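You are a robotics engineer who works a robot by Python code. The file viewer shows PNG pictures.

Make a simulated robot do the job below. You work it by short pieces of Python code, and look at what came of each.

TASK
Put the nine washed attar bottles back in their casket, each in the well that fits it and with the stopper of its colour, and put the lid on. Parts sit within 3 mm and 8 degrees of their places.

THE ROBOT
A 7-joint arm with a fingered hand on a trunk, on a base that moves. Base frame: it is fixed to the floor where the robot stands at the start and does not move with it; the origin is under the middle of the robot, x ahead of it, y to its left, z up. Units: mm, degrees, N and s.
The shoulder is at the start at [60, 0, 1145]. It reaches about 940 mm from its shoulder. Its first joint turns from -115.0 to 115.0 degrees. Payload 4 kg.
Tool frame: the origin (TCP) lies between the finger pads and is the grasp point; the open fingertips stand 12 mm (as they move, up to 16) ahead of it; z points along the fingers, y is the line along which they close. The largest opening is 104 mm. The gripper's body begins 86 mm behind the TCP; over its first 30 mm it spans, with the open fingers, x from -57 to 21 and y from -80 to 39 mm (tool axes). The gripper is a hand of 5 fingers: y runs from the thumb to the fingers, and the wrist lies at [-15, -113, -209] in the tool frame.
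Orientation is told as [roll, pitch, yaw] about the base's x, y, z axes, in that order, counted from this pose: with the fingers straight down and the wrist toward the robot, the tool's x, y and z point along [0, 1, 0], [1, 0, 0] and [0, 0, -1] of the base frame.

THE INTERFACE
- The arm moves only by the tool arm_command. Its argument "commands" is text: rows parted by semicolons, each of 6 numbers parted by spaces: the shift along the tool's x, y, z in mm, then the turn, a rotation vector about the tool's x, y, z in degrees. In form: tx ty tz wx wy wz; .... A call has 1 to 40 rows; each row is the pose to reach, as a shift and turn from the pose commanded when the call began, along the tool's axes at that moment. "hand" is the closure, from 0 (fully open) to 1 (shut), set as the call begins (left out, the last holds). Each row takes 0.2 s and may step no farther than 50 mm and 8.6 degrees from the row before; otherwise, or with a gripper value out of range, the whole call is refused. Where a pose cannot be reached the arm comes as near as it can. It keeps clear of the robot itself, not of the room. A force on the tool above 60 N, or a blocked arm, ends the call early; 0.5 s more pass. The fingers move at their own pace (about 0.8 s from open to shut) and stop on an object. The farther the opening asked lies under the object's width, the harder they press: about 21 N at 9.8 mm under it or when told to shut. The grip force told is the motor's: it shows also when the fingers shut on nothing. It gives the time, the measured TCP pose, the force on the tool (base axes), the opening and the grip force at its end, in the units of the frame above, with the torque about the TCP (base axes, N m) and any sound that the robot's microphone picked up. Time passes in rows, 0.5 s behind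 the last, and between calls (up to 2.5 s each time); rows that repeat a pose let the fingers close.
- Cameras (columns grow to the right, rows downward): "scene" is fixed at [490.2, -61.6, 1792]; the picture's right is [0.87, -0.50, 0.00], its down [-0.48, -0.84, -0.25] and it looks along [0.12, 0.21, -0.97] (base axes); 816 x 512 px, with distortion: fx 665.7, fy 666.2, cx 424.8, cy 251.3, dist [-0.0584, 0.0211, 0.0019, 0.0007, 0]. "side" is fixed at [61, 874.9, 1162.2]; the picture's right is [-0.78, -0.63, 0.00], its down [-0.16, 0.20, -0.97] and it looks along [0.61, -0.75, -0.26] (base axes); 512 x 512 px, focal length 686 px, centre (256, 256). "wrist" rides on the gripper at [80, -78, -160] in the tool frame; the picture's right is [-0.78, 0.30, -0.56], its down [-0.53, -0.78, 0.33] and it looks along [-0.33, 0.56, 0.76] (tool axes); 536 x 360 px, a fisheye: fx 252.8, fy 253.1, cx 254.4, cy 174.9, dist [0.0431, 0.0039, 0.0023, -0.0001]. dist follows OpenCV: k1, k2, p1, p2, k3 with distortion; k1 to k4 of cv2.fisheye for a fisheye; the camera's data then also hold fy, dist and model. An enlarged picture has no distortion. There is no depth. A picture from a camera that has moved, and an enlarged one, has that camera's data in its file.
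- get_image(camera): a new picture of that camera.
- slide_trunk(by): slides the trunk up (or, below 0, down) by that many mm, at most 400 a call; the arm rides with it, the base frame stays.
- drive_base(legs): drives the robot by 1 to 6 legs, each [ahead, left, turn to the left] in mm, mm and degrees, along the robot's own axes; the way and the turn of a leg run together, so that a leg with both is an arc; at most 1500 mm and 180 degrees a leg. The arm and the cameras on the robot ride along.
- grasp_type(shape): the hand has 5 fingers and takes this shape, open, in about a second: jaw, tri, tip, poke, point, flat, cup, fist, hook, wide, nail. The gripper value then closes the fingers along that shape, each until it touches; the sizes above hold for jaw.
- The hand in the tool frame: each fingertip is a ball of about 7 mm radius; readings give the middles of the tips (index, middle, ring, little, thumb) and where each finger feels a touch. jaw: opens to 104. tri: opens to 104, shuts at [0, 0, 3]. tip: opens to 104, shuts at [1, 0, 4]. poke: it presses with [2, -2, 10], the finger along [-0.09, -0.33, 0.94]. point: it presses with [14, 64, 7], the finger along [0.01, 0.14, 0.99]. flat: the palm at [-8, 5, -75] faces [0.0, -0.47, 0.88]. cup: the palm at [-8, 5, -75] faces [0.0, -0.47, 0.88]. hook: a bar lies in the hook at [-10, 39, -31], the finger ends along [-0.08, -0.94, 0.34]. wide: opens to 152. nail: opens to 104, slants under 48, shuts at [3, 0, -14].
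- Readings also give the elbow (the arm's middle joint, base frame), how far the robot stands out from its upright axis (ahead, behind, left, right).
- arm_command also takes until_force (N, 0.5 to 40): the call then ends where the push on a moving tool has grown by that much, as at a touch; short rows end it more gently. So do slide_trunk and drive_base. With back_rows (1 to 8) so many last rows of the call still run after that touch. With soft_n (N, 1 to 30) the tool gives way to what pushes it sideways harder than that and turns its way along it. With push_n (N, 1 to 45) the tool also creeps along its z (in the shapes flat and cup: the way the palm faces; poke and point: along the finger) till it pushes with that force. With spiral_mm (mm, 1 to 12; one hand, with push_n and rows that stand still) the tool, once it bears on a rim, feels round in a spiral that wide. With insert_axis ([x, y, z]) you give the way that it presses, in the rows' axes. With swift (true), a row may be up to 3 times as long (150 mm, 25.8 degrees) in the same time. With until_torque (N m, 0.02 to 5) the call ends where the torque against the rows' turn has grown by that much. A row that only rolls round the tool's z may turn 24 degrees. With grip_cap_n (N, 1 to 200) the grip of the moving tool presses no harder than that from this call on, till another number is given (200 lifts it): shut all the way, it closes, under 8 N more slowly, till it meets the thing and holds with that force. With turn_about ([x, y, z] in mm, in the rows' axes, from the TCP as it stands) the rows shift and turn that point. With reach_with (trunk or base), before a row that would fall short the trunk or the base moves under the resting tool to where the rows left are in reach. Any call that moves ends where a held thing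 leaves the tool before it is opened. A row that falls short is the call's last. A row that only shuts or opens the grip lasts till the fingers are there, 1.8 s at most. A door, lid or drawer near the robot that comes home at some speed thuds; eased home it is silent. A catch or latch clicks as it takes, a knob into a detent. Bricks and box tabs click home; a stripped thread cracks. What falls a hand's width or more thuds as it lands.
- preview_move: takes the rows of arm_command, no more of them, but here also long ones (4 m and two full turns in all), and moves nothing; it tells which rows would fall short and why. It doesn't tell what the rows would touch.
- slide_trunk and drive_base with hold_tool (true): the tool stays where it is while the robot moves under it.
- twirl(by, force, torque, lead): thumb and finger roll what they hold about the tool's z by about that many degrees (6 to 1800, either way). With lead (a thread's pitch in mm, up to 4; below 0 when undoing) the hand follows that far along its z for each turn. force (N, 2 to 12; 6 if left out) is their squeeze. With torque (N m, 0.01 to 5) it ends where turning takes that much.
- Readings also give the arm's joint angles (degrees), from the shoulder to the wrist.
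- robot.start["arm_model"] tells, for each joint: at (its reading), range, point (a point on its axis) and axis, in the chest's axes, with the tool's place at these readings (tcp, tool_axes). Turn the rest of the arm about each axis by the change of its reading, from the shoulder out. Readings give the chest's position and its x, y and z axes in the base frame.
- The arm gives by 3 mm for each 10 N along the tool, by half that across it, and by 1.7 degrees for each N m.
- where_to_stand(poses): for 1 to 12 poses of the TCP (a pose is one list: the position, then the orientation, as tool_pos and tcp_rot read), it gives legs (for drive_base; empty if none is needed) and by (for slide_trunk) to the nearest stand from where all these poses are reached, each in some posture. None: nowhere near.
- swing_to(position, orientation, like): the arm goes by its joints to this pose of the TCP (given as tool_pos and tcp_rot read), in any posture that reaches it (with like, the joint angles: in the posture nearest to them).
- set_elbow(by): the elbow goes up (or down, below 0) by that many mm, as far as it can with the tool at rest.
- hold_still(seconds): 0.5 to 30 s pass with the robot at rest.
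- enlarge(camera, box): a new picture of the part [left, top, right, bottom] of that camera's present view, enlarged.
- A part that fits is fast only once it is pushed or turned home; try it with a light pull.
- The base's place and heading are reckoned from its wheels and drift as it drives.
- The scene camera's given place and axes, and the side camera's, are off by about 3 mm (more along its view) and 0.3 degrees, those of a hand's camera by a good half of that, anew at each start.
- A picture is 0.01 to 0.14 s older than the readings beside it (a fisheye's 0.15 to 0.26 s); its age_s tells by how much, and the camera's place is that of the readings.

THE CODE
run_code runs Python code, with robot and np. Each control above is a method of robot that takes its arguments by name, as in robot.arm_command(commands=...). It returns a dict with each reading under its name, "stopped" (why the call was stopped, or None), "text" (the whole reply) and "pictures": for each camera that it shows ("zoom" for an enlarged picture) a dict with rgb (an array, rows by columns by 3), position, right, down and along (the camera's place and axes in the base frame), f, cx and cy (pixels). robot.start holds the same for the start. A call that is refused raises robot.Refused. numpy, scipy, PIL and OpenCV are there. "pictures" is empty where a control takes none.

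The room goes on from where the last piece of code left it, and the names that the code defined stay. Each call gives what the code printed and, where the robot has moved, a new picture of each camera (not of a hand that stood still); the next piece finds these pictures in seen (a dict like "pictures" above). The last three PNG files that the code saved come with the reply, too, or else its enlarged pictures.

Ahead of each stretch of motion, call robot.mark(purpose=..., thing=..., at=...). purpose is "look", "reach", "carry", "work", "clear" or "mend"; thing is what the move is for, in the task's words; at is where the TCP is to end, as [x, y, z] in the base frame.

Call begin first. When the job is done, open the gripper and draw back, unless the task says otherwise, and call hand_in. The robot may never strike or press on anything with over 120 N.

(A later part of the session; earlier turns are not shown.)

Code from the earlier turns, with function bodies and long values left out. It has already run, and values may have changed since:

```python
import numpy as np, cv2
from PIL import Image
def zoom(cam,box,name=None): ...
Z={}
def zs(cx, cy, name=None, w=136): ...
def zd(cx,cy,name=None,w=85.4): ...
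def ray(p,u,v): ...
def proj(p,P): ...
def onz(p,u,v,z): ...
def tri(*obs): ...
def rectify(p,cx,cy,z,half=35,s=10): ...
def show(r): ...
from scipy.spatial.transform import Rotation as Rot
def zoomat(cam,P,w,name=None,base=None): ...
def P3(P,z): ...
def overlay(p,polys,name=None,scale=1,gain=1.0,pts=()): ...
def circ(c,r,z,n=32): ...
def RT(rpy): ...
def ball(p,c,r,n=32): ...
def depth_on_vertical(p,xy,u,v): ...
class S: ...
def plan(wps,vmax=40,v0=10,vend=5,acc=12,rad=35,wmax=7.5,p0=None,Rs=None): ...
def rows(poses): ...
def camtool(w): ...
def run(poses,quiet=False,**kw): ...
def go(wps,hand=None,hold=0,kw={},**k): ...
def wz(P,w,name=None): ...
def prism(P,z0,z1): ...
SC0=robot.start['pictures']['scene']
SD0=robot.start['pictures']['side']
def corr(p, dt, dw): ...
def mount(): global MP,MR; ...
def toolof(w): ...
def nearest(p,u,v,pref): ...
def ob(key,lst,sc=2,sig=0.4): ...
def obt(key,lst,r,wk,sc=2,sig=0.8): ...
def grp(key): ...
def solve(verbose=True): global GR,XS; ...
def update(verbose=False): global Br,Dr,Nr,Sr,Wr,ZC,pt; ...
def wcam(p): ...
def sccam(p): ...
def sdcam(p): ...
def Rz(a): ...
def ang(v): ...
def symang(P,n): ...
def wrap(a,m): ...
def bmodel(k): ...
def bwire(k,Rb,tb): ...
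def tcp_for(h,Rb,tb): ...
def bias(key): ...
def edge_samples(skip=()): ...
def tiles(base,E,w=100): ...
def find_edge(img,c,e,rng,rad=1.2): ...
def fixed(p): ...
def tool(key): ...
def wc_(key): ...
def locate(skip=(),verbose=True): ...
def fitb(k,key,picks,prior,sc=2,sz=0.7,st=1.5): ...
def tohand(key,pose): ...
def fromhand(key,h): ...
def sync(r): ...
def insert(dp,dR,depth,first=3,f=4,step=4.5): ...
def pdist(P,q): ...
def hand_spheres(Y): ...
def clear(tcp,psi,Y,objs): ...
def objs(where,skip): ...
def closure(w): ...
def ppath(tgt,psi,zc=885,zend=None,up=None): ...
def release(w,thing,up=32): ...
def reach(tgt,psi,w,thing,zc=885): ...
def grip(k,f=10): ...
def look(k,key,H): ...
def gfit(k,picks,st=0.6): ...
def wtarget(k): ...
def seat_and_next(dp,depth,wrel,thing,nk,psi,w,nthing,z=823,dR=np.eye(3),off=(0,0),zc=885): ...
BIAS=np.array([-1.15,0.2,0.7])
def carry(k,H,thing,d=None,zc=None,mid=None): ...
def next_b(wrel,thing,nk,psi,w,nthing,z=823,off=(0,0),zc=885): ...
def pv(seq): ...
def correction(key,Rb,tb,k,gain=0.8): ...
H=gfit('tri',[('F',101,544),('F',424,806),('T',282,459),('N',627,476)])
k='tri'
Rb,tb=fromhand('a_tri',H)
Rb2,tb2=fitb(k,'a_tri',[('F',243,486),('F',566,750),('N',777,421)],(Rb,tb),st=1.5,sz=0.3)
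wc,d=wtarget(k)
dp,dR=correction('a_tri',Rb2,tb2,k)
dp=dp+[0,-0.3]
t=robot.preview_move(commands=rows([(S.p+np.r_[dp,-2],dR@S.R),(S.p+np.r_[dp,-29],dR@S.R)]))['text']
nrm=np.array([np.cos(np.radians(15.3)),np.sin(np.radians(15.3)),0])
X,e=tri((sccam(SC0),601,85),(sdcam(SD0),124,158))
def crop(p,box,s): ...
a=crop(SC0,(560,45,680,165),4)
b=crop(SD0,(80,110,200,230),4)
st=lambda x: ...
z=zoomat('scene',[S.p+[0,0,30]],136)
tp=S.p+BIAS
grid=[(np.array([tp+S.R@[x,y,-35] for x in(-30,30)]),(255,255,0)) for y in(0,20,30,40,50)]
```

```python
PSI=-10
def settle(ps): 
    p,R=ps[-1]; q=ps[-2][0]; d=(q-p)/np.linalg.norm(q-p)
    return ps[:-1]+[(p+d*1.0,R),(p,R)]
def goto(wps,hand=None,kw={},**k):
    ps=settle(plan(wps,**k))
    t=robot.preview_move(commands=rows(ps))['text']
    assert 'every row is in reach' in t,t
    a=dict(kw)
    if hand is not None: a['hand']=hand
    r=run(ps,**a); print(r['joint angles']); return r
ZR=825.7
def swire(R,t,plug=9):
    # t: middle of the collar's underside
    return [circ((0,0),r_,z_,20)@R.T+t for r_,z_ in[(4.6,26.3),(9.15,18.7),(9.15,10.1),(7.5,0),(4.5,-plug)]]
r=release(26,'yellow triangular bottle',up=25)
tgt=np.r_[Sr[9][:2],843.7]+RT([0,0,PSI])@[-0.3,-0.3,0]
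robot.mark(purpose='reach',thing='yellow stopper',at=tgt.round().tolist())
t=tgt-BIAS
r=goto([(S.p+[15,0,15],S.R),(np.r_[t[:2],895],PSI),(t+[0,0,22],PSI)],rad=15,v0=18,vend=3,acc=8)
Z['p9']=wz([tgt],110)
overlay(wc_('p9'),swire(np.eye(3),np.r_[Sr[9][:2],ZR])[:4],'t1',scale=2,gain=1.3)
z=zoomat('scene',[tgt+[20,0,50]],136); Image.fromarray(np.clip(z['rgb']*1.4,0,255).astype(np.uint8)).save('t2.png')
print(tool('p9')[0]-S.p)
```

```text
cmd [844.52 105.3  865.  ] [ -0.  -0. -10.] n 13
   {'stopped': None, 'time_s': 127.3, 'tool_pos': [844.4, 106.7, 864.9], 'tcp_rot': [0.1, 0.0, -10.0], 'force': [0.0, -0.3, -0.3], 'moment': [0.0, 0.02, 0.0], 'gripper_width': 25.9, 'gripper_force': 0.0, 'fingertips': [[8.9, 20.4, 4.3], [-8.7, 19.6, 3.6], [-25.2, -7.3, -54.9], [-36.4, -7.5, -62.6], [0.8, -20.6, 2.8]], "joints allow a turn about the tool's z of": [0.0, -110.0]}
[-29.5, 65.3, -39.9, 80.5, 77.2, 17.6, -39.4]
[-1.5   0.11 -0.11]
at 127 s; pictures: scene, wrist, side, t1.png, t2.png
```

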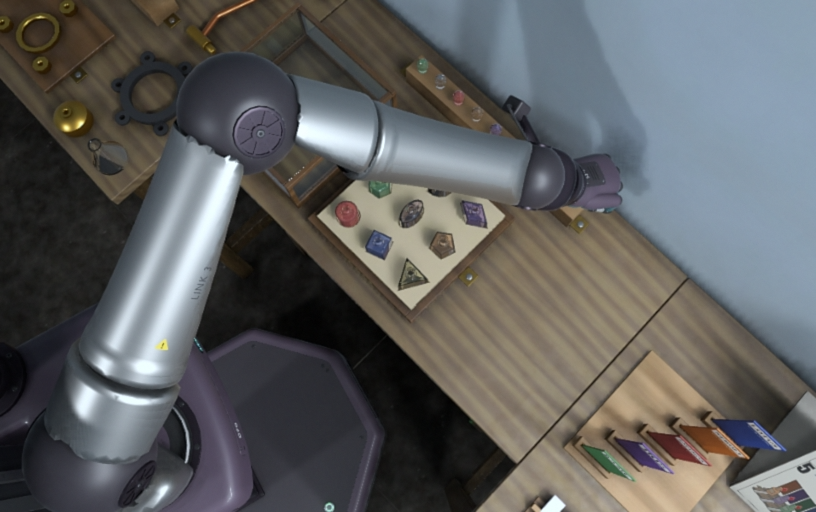

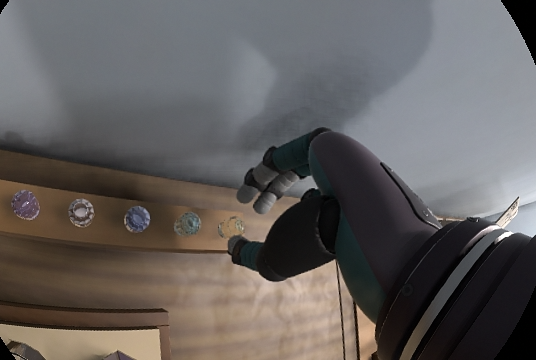

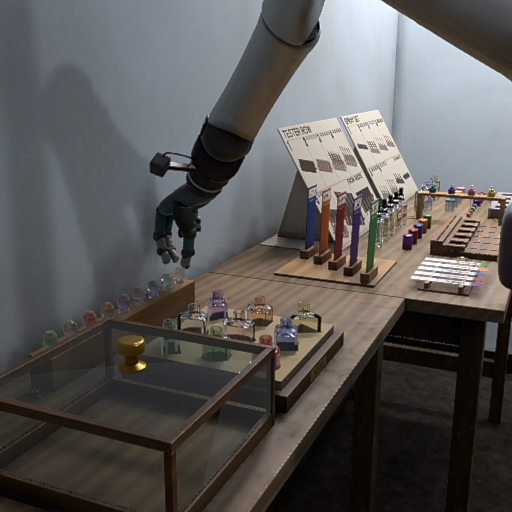

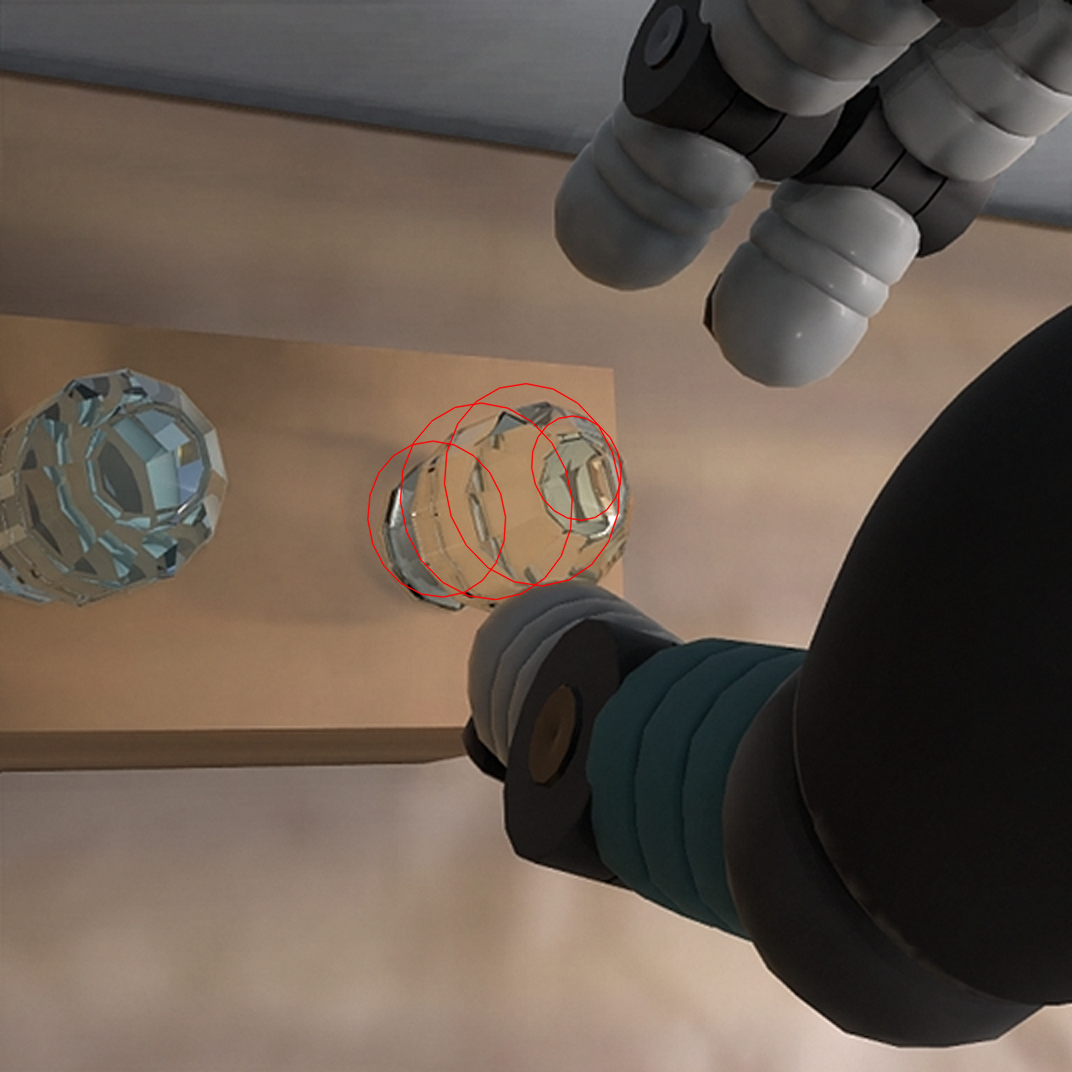

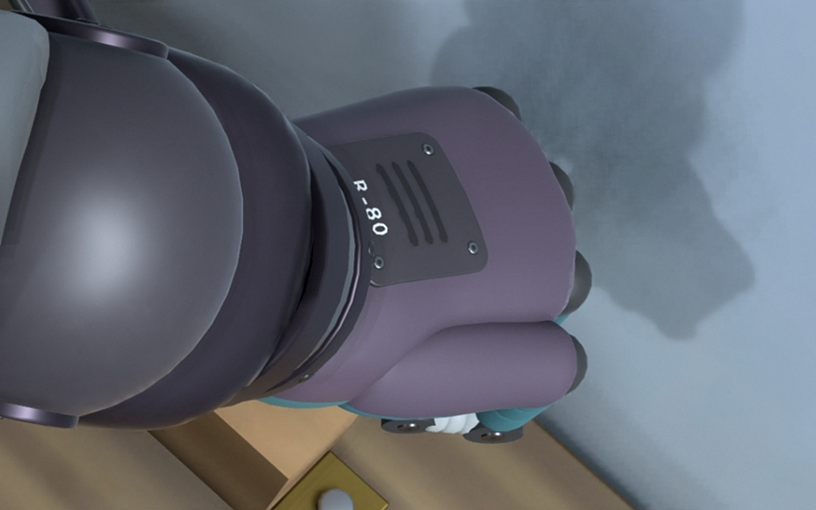

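```python
def nominal(key,bias=None):
    """camera of a wrist picture if the tool is exactly at command + bias"""
    p=Z[key]; q=dict(p); pt_=S.p+(BIAS if bias is None else bias); R=Rz(0.15)@S.R
    Rc=R@MR; q['position']=pt_+R@MP; q['right'],q['down'],q['along']=Rc.T
    return wcam(q)
def px(u,v,sc=2): return (u+0.5)/sc-0.5,(v+0.5)/sc-0.5
c=nominal('p9',BIAS*[1,1,0.3]); X=onz(c,*px(583,486),852.0); print(X,Sr[9],X-Sr[9])
Z['p9b']=zoom('wrist',[0,165,130,295]); c2=nominal('p9b',BIAS*[1,1,0.3])
Z['p9c']=zoom('wrist',[110,165,220,275]); c3=nominal('p9c',BIAS*[1,1,0.3])
overlay(c3,sum([swire(np.eye(3),np.r_[Sr[i][:2],ZR])[:4] for i in (7,8)],[]),'t1',scale=2,gain=1.3)
```

```text
[842.74 104.65 852.  ] [843.72 105.75 851.96] [-0.98 -1.09  0.04]
at 127 s; pictures: t1.png
```

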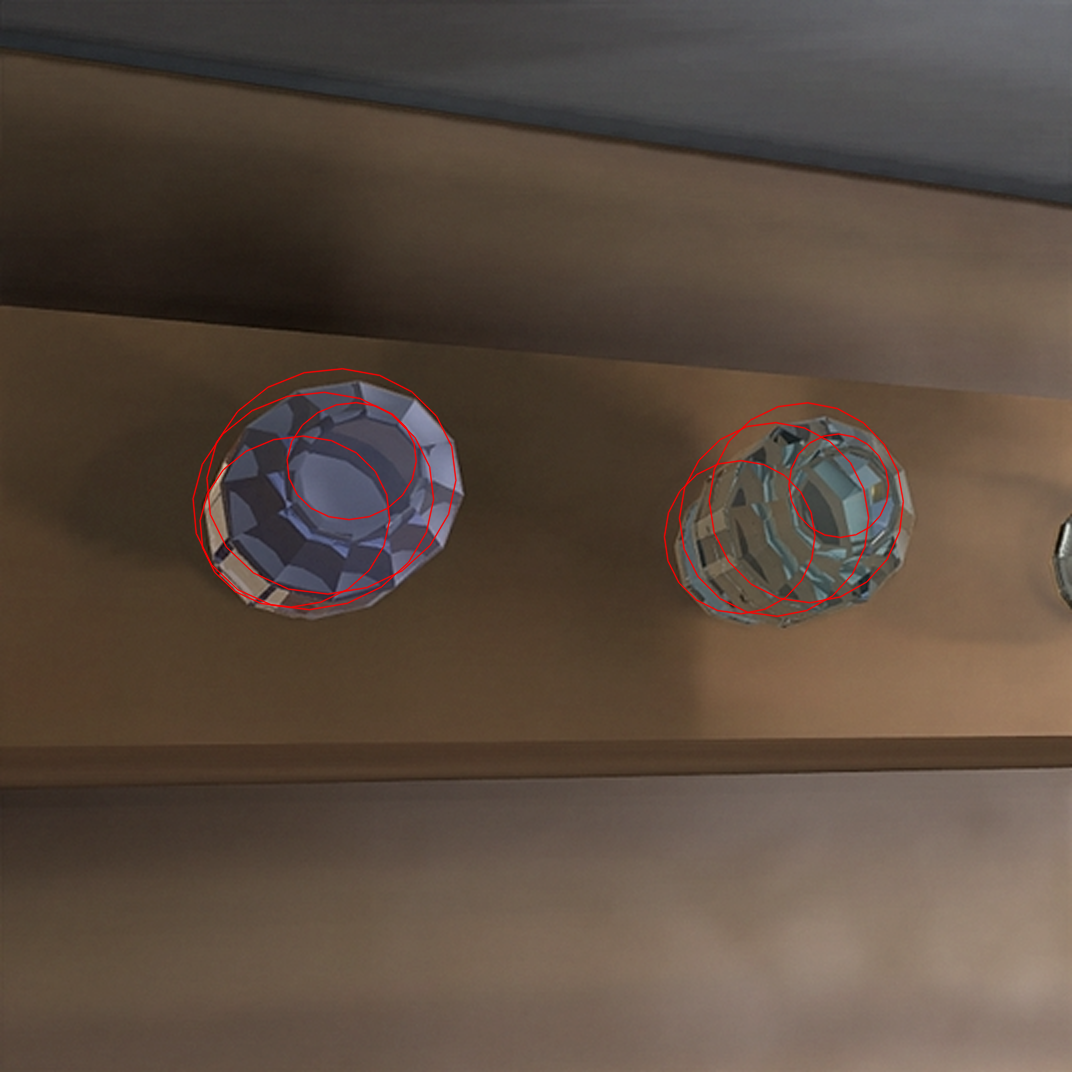

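```python
SOFF=np.array([-0.85,-1.0,0.3])
t=tgt+SOFF-BIAS
r=go([(t,PSI)],v0=7,vend=3,vmax=10,acc=4)
r=run([(S.p,S.R)]*3,hand=1.0,grip_cap_n=8)
Z['gs9']=wz([tgt],70); c=nominal('gs9',BIAS*[1,1,0.3])
overlay(c,swire(np.eye(3),np.r_[Sr[9][:2]+SOFF[:2],ZR])[:4],'t1',scale=2,gain=1.3)
z=zoomat('side',[tgt],86);overlay(sdcam(z),swire(np.eye(3),np.r_[Sr[9][:2],ZR])[:4],'t2',scale=2,gain=1.4)
```

```text
cmd [843.67 104.3  843.3 ] [  0.   0. -10.] n 4
   {'stopped': None, 'time_s': 128.4, 'tool_pos': [842.8, 106.5, 844.2], 'tcp_rot': [0.1, 0.0, -10.0], 'force': [0.2, 0.2, -0.6], 'moment': [0.01, 0.04, -0.01], 'gripper_width': 25.9, 'gripper_force': 0.1, 'fingertips': [[8.9, 20.4, 4.3], [-8.7, 19.6, 3.6], [-25.2, -7.3, -54.9], [-36.4, -7.5, -62.6], [0.8, -20.6, 2.8]], "joints allow a turn about the tool's z of": [0.0, -110.0]}
cmd [843.67 104.3  843.3 ] [  0.   0. -10.] n 3
   {'stopped': None, 'time_s': 130.3, 'tool_pos': [842.7, 106.5, 844.3], 'tcp_rot': [0.1, 0.0, -10.0], 'force': [0.7, 0.2, 0.3], 'mean force': [-0.02, -0.01, 0.51], 'moment': [-0.02, 0.0, 0.0], 'gripper_width': 9.4, 'gripper_force': 5.6, 'fingertips': [[8.6, 12.7, 4.1], [-9.3, 13.8, 4.2], [-24.7, -7.7, -61.6], [-36.3, -6.7, -67.4], [0.6, -12.7, 3.4]], 'touch': [[4.7, 6.8, 4.0], [-6.2, 9.2, 3.8], None, None, [-0.9, -7.2, 3.1]], "joints allow a turn about the tool's z of": [0.0, -110.0]}
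at 130 s; pictures: scene, wrist, side, t1.png, t2.png
```

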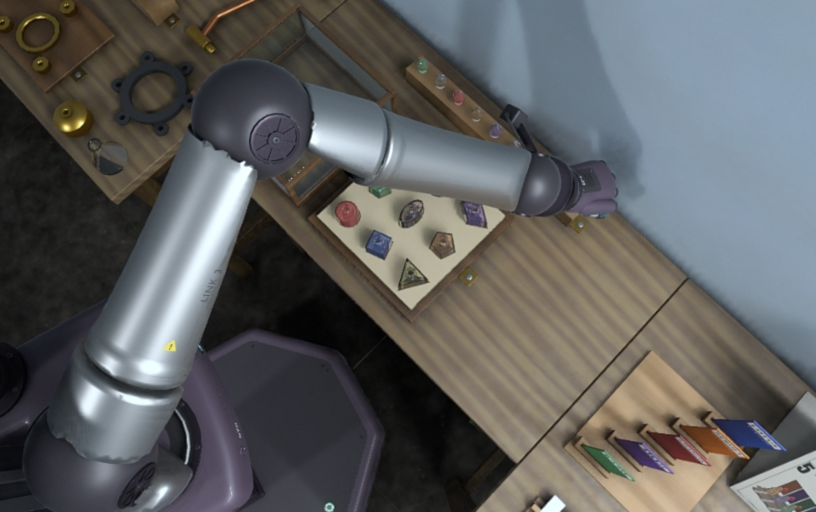

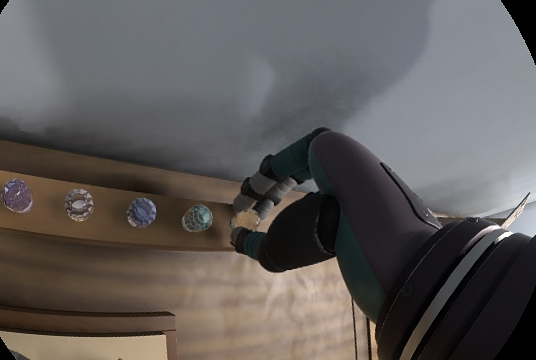

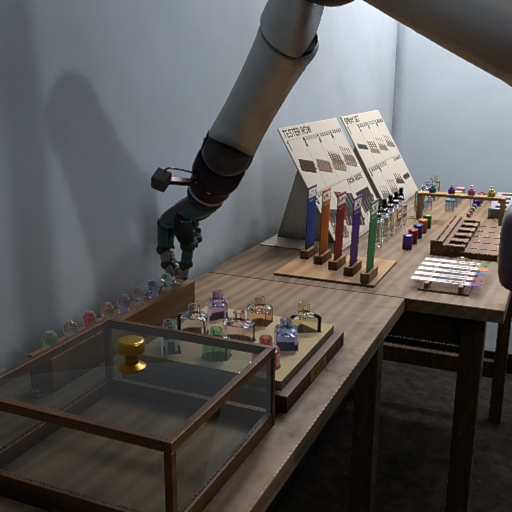

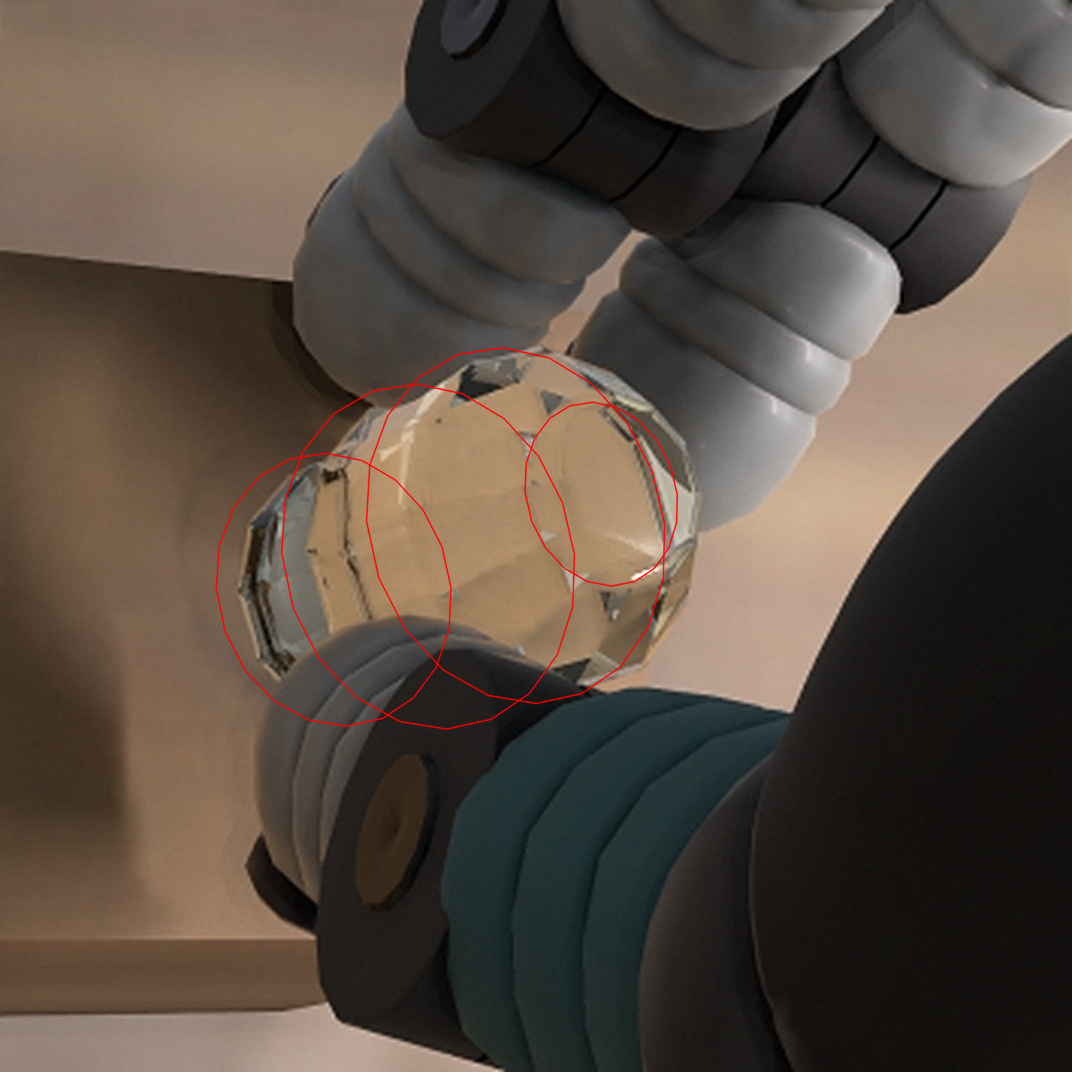

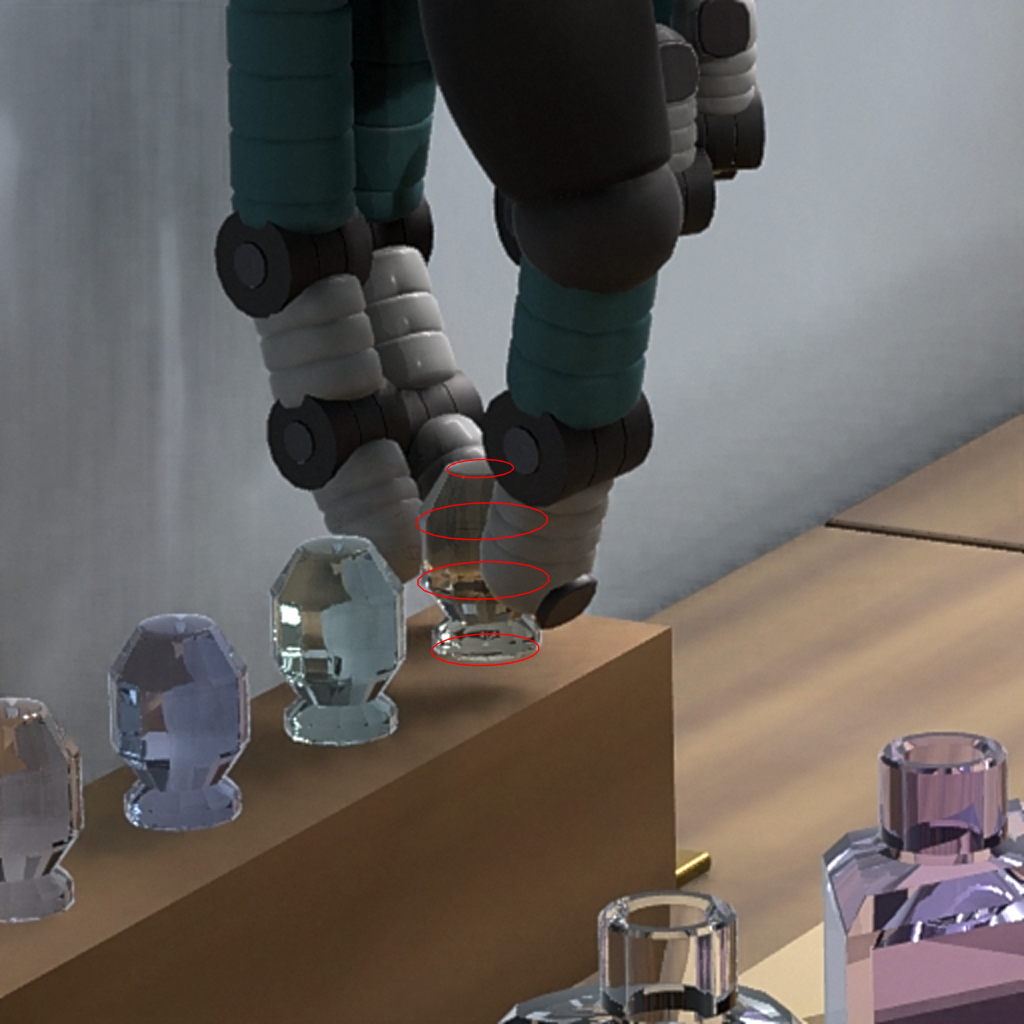

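```python
ZN=852.8
NK={k:wtarget(k)[0] for k in Br}
def scarry(k,thing,psi=None,hz=888,inh=(0.3,0.8),zc=912):
    psi=PSI if psi is None else psi
    p=np.r_[NK[k],hz]-RT([0,0,psi])@np.r_[inh,0]-BIAS
    robot.mark(purpose='carry',thing=thing,at=np.r_[NK[k],871].round().tolist())
    up=[(S.p+[0,0,h],S.R.copy()) for h in (3,8,15)]
    a=S.p+[0,0,15]
    ps=up+settle(plan([(np.r_[a[:2],zc],S.R),(np.r_[p[:2],zc],psi),(p,psi)],rad=20,v0=12,acc=10,vend=3,p0=a))
    t=robot.preview_move(commands=rows(ps))['text']
    assert 'every row is in reach' in t,t
    r=run(ps); print(r['joint angles']); return r
def slook(k,inh=(0.3,0.8,18.3),plug=9):
    key='as_'+k; Z[key]=wz([np.r_[NK[k],868]],70); locate()
    p,R=tool(key); t=p+R@np.array(inh); print('tool-cmd',p-S.p,'stopper',t,'neck',NK[k])
    G=[(circ(NK[k],8,ZN),(0,255,0)),(circ(NK[k],5.2,ZN),(0,255,0))]
    a=overlay(wc_(key),swire(np.eye(3),t,plug)+G,'t1',scale=2,gain=1.3)
    z=zoomat('side',[np.r_[NK[k],868]],60); Z[key+'s']=z
    b=overlay(sdcam(z),swire(np.eye(3),t,plug)+G,'t2',scale=2,gain=1.5)
    return t
r=scarry('tri','yellow stopper',psi=5)
t=slook('tri')
```

```text
cmd [576.16 126.77 887.3 ] [-0. -0.  5.] n 16
   {'stopped': None, 'time_s': 133.9, 'tool_pos': [574.2, 126.2, 887.8], 'tcp_rot': [-0.2, 0.0, 5.0], 'force': [0.5, 0.7, -0.3], 'moment': [-0.02, -0.01, 0.02], 'gripper_width': 9.0, 'gripper_force': 7.7, 'fingertips': [[9.3, 8.9, 2.8], [-9.8, 11.8, 2.5], [-25.1, -3.7, -65.9], [-37.2, -5.9, -70.4], [1.0, -10.2, 3.9]], 'touch': [[5.8, 6.4, 3.2], [-6.7, 9.2, 3.0], None, None, [0.3, -3.9, 2.2]], "joints allow a turn about the tool's z of": [340.0, -240.0]}
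[-54.5, 48.0, -51.1, 134.9, 140.6, 36.4, -116.8]
locate [ 1.64 -0.08  2.26 -0.04  0.02  0.2 ] n 217 inl 158 med 0.19 {'deck': 81, 'rect': 11, 'hex': 12, 'half': 9, 'sq': 2, 'rh': 8, 'pent': 6, 'tri': 12, 'round': 8, 'oval': 9}
tool-cmd [-1.18  0.35  2.18] stopper [575.74 127.45 871.18] neck [575.78 127.34]
at 134 s; pictures: scene, wrist, side, t1.png, t2.png
```

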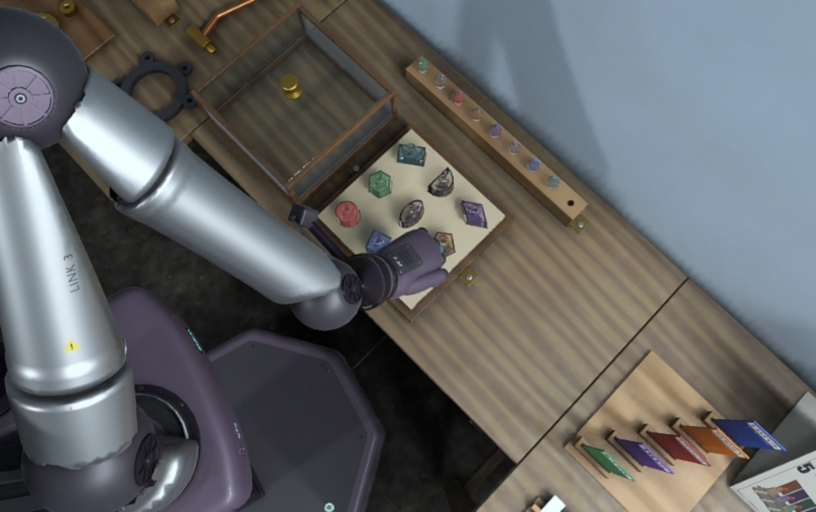

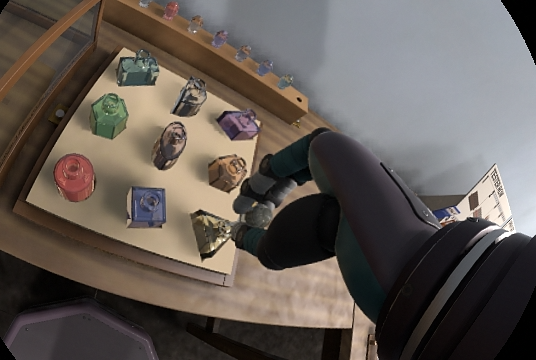

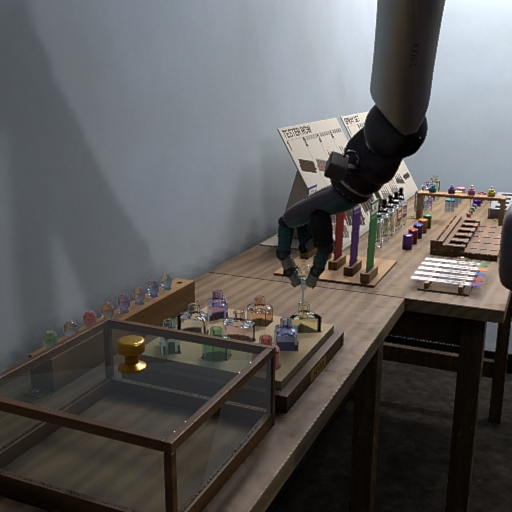

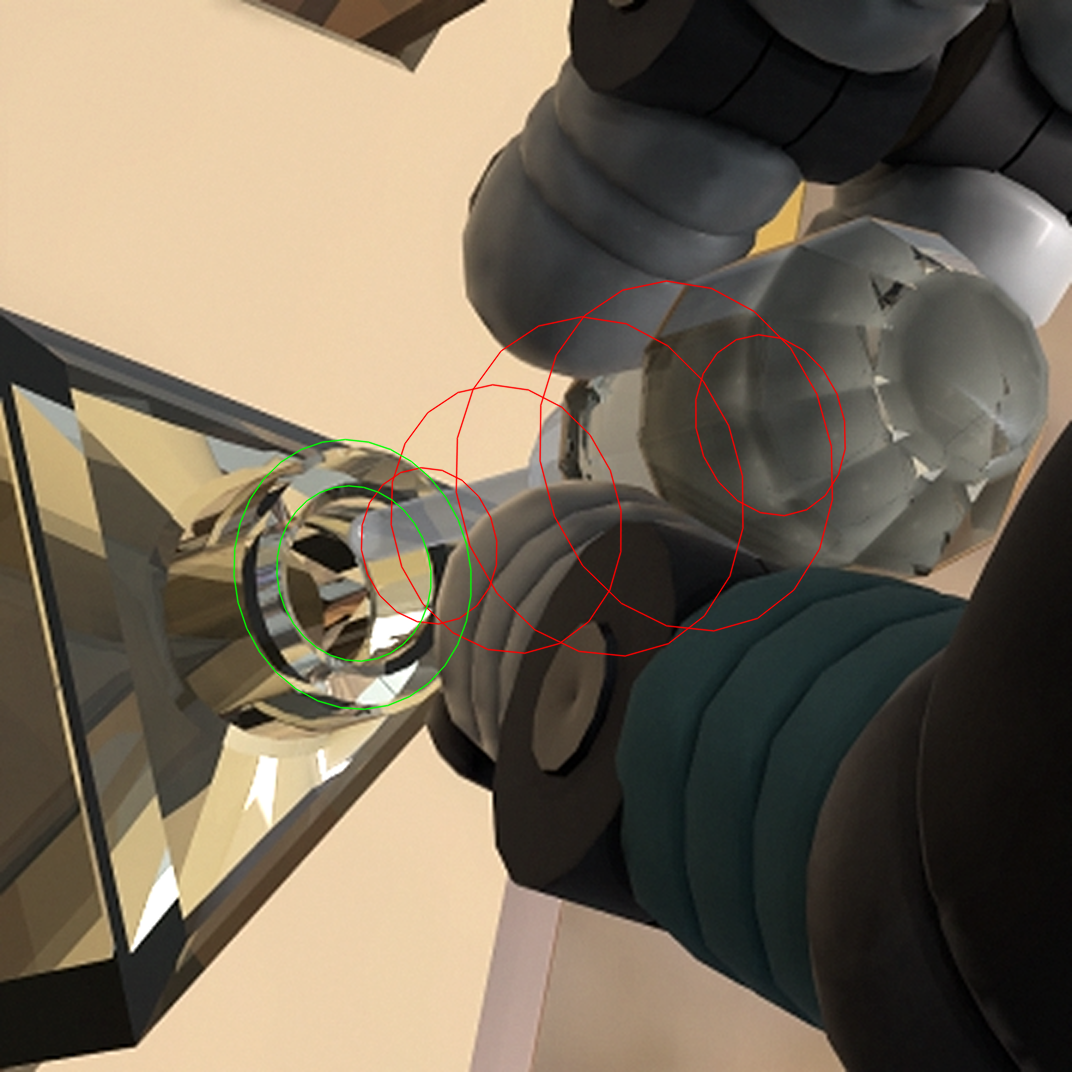

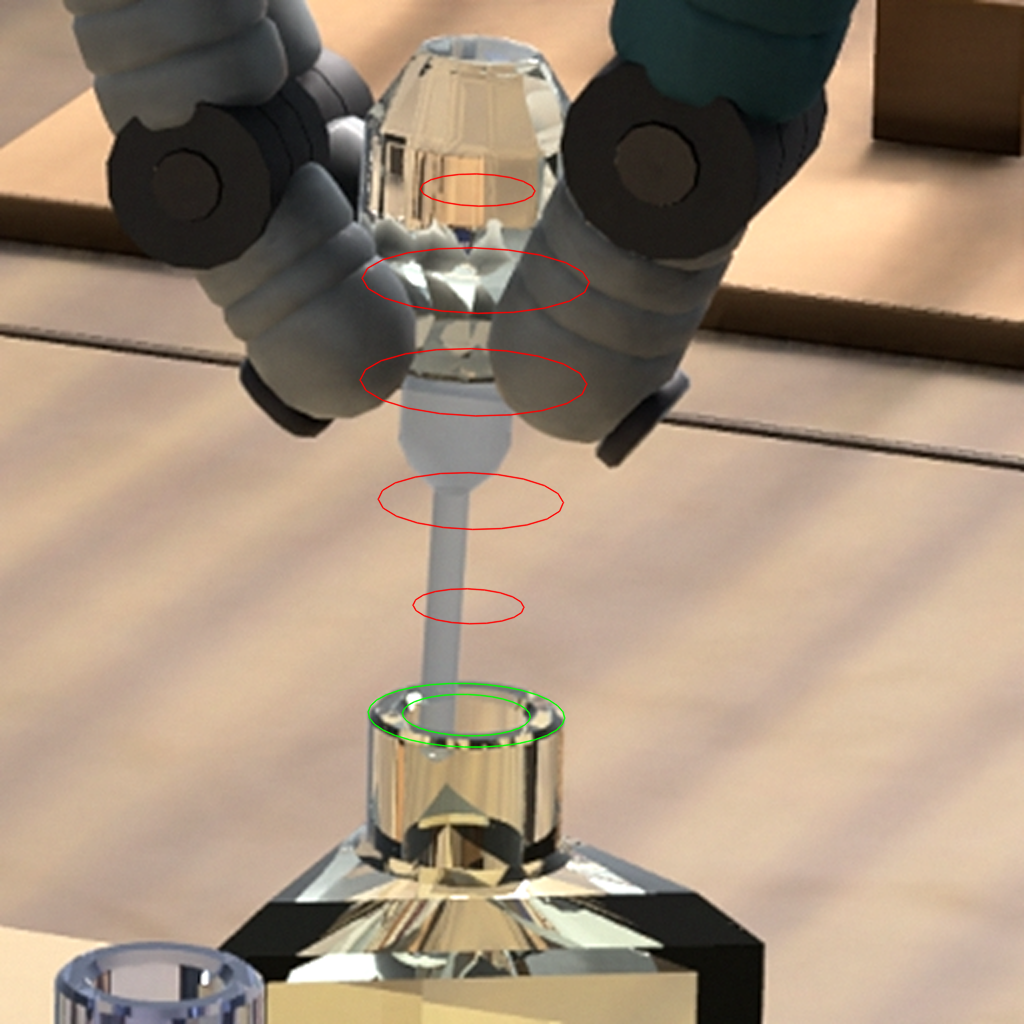

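```python
cw=wc_('as_tri'); cs=sdcam(Z['as_tris'])
print('tip',tri((cw,*px(372,532)),(cs,*px(437,750))))
print('top',tri((cw,*px(962,372)),(cs,*px(479,49))))
print('neck',tri((cw,*px(357,573)),(cs,*px(467,715))))
z=zoomat('wrist',[np.r_[NK['tri'],860]],44); Z['x1']=z; Image.fromarray(cv2.resize(z['rgb'],None,fx=2,fy=2,interpolation=cv2.INTER_CUBIC)).save('t1.png')
z=zoomat('side',[np.r_[NK['tri'],858]],40); Z['x2']=z; Image.fromarray(cv2.resize(np.clip(z['rgb']*1.3,0,255).astype(np.uint8),None,fx=2,fy=2,interpolation=cv2.INTER_CUBIC)).save('t2.png')
```

```text
tip (array([580.12, 125.77, 848.51]), [0.37, 0.37])
top (array([578.31, 124.16, 908.15]), [0.13, 0.13])
neck (array([575.85, 127.15, 852.74]), [0.02, 0.02])
at 134 s; pictures: t1.png, t2.png
```

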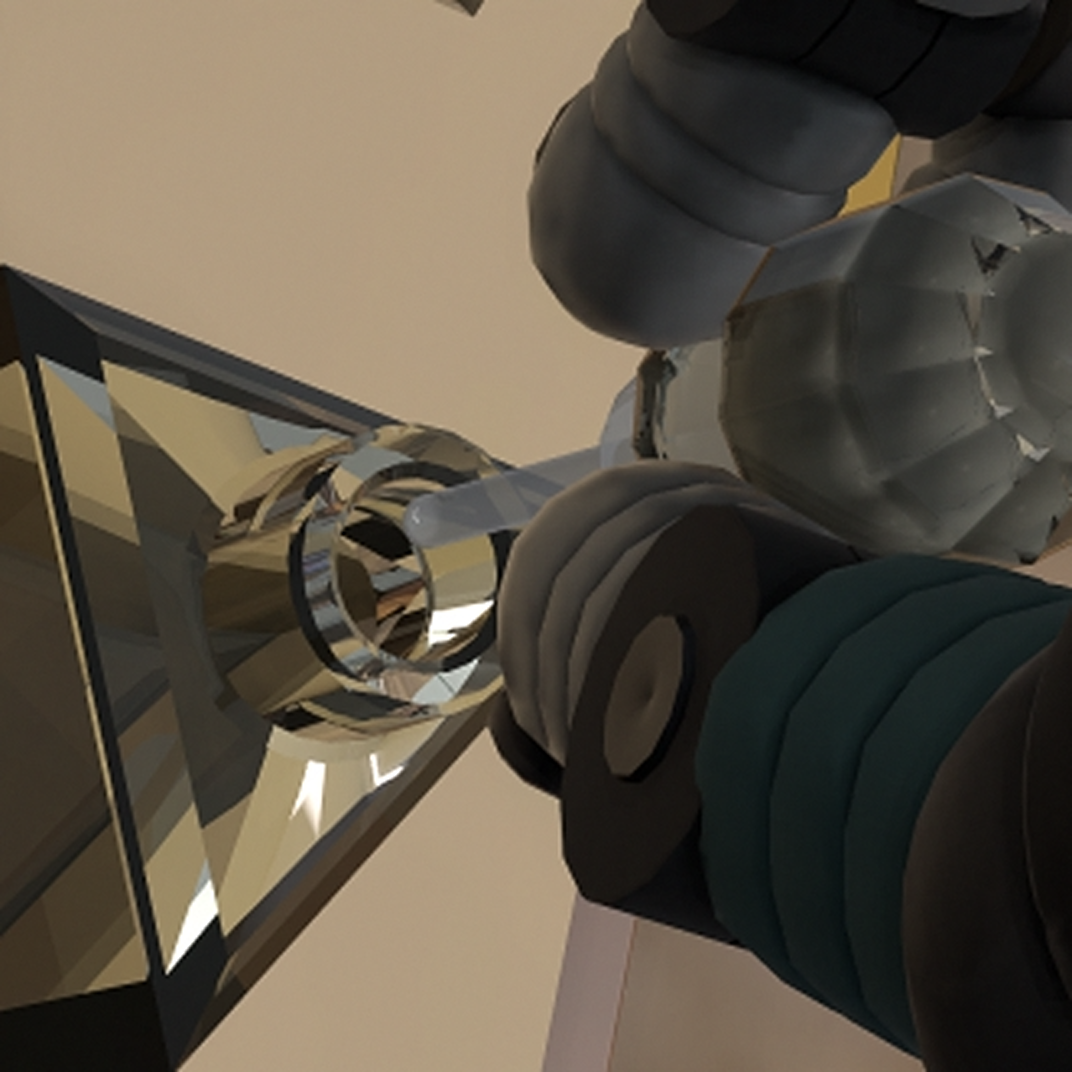

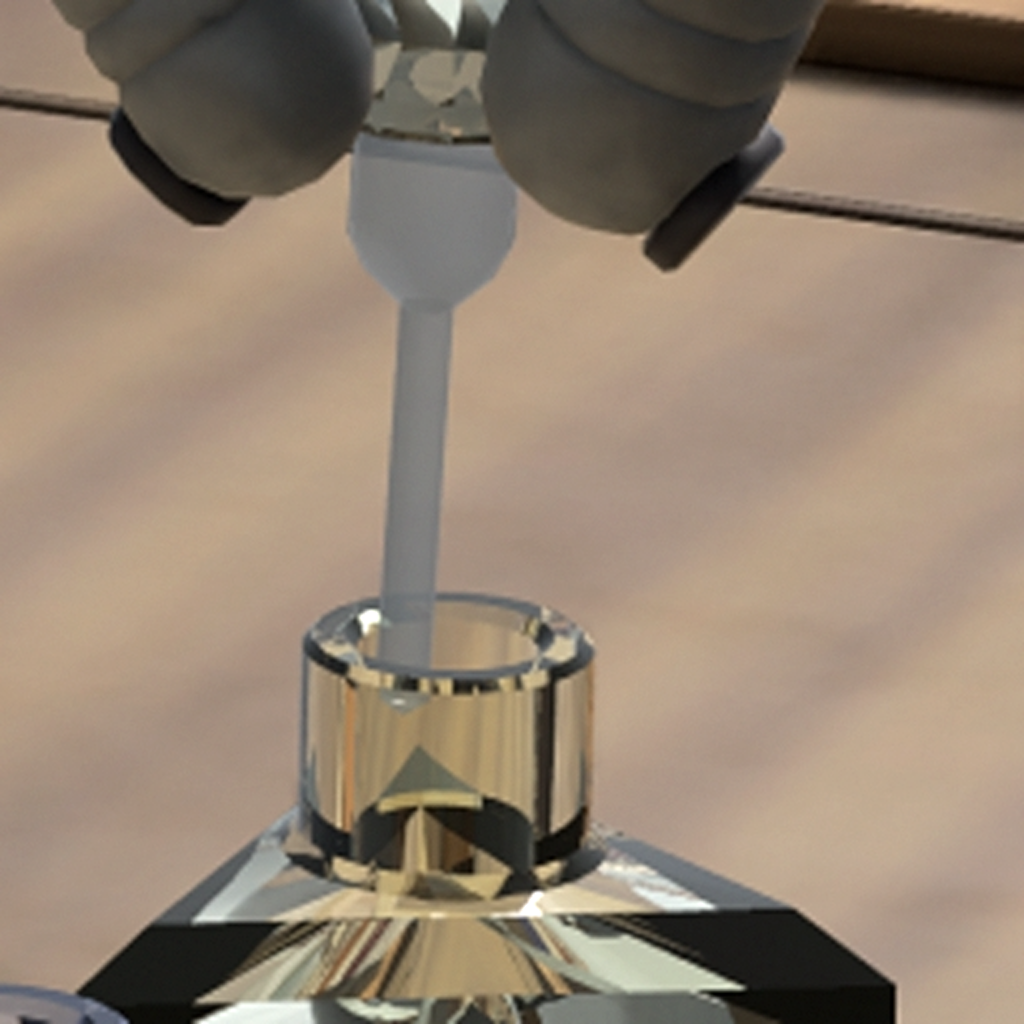

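```python
robot.mark(purpose='carry',thing='yellow stopper',at=[573,129,860])
r=insert(np.array([-2.6,1.5]),np.eye(3),27.5,first=2,f=3,step=4)
z=zoomat('side',[np.r_[NK['tri'],862]],60)
overlay(sdcam(z),swire(np.eye(3),np.r_[NK['tri'],ZN])[:4],'t2',scale=2,gain=1.5)
```

```text
cmd [573.56 128.27 859.8 ] [-0. -0.  5.] n 9
   {'stopped': "stopped in row 9: the force on the tool changed by as much as was asked; the commanded pose now lies on the row's line, as far along as the tool got", 'time_s': 136.5, 'tool_pos': [571.6, 127.3, 862.1], 'tcp_rot': [-0.2, 0.0, 5.0], 'force': [0.1, 0.1, -0.1], 'moment': [-0.02, -0.02, -0.01], 'gripper_width': 10.6, 'gripper_force': 8.1, 'fingertips': [[9.3, 8.9, 2.8], [-10.3, 10.9, 2.3], [-25.1, -3.7, -65.9], [-37.2, -5.9, -70.4], [0.1, -10.9, 2.1]], 'touch': [[5.2, 6.2, 1.5], [-7.3, 8.6, 3.1], None, None, [-0.9, -5.3, 1.5]], "joints allow a turn about the tool's z of": [340.0, -240.0], 'stopped in row 9': "the force on the tool changed by as much as was asked; the commanded pose now lies on the row's line, as far along as the tool got"}
START [576.16 126.77 887.3 ]
at 136 s; pictures: scene, wrist, side, t2.png
```

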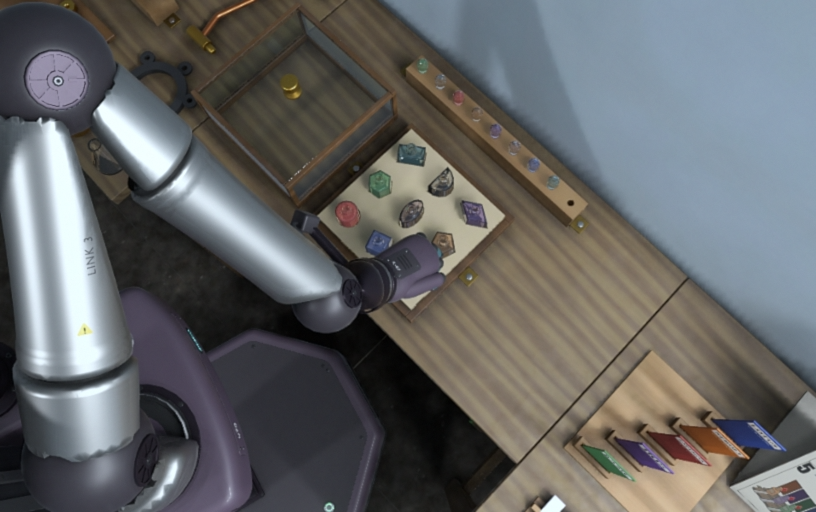

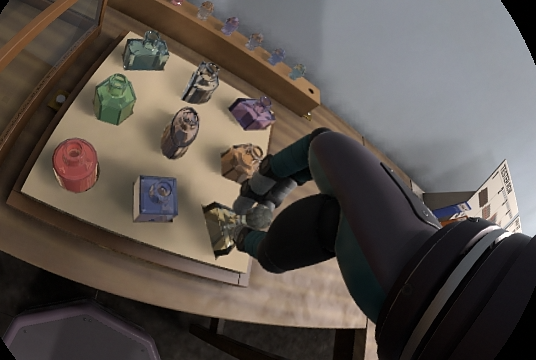

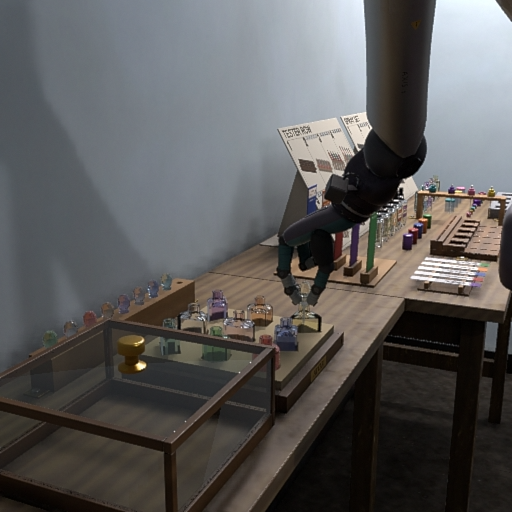

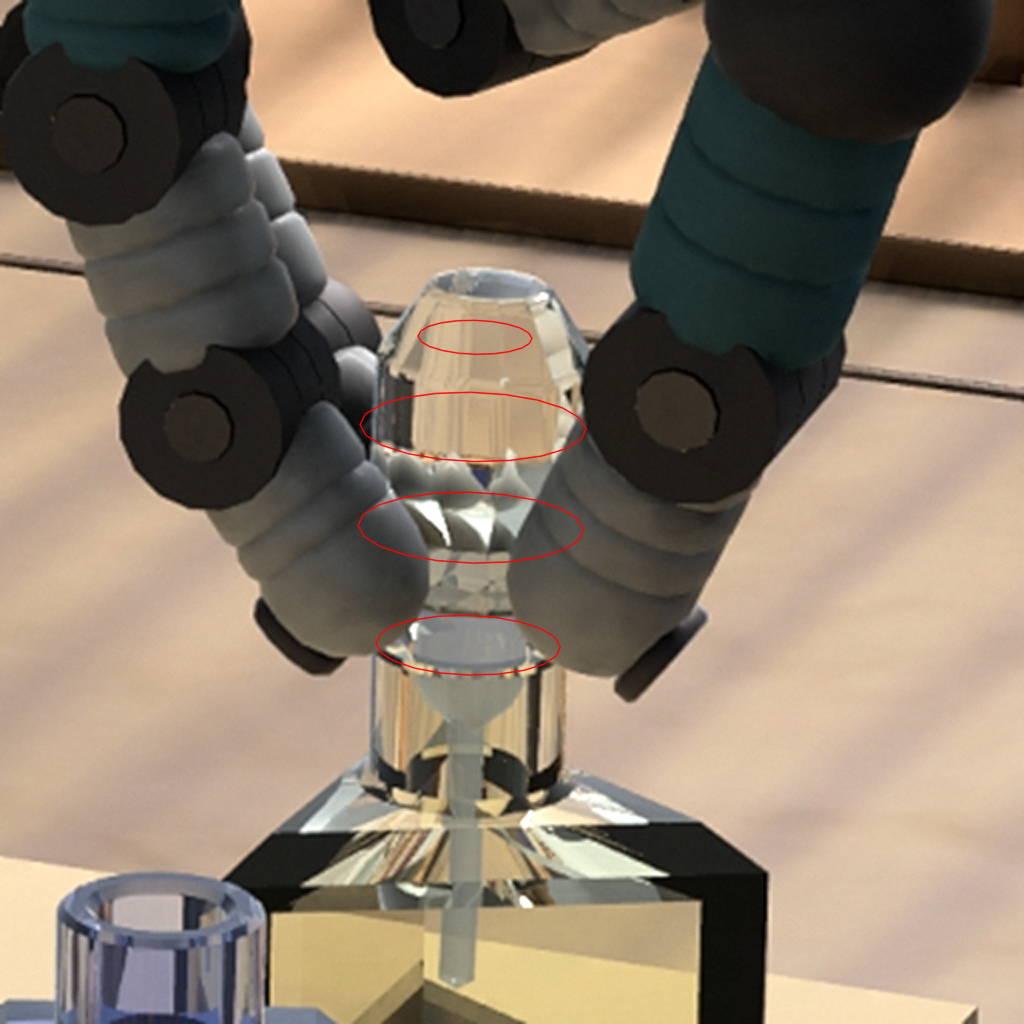

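```python
S.p[2]=861.2
robot.mark(purpose='clear',thing='yellow stopper',at=S.p.round().tolist())
r=run([(S.p.copy(),S.R.copy())]*3,hand=closure(27))
z=zoomat('side',[np.r_[NK['tri'],862]],60)
overlay(sdcam(z),swire(np.eye(3),np.r_[NK['tri'],ZN])[:4],'t2',scale=2,gain=1.5)
```

```text
cmd [573.56 128.27 861.2 ] [-0. -0.  5.] n 3
   {'stopped': None, 'time_s': 138.0, 'tool_pos': [571.4, 129.1, 862.3], 'tcp_rot': [-0.2, 0.0, 5.0], 'force': [0.0, -0.7, -0.5], 'mean force': [-0.15, 0.2, 0.47], 'moment': [0.01, -0.03, 0.0], 'gripper_width': 26.9, 'gripper_force': 0.0, 'fingertips': [[8.9, 20.3, 4.3], [-8.5, 20.3, 4.4], [-25.1, -7.1, -55.4], [-36.2, -7.8, -63.4], [0.5, -20.9, 4.0]], "joints allow a turn about the tool's z of": [340.0, -240.0]}
at 138 s; pictures: scene, wrist, side, t2.png
```

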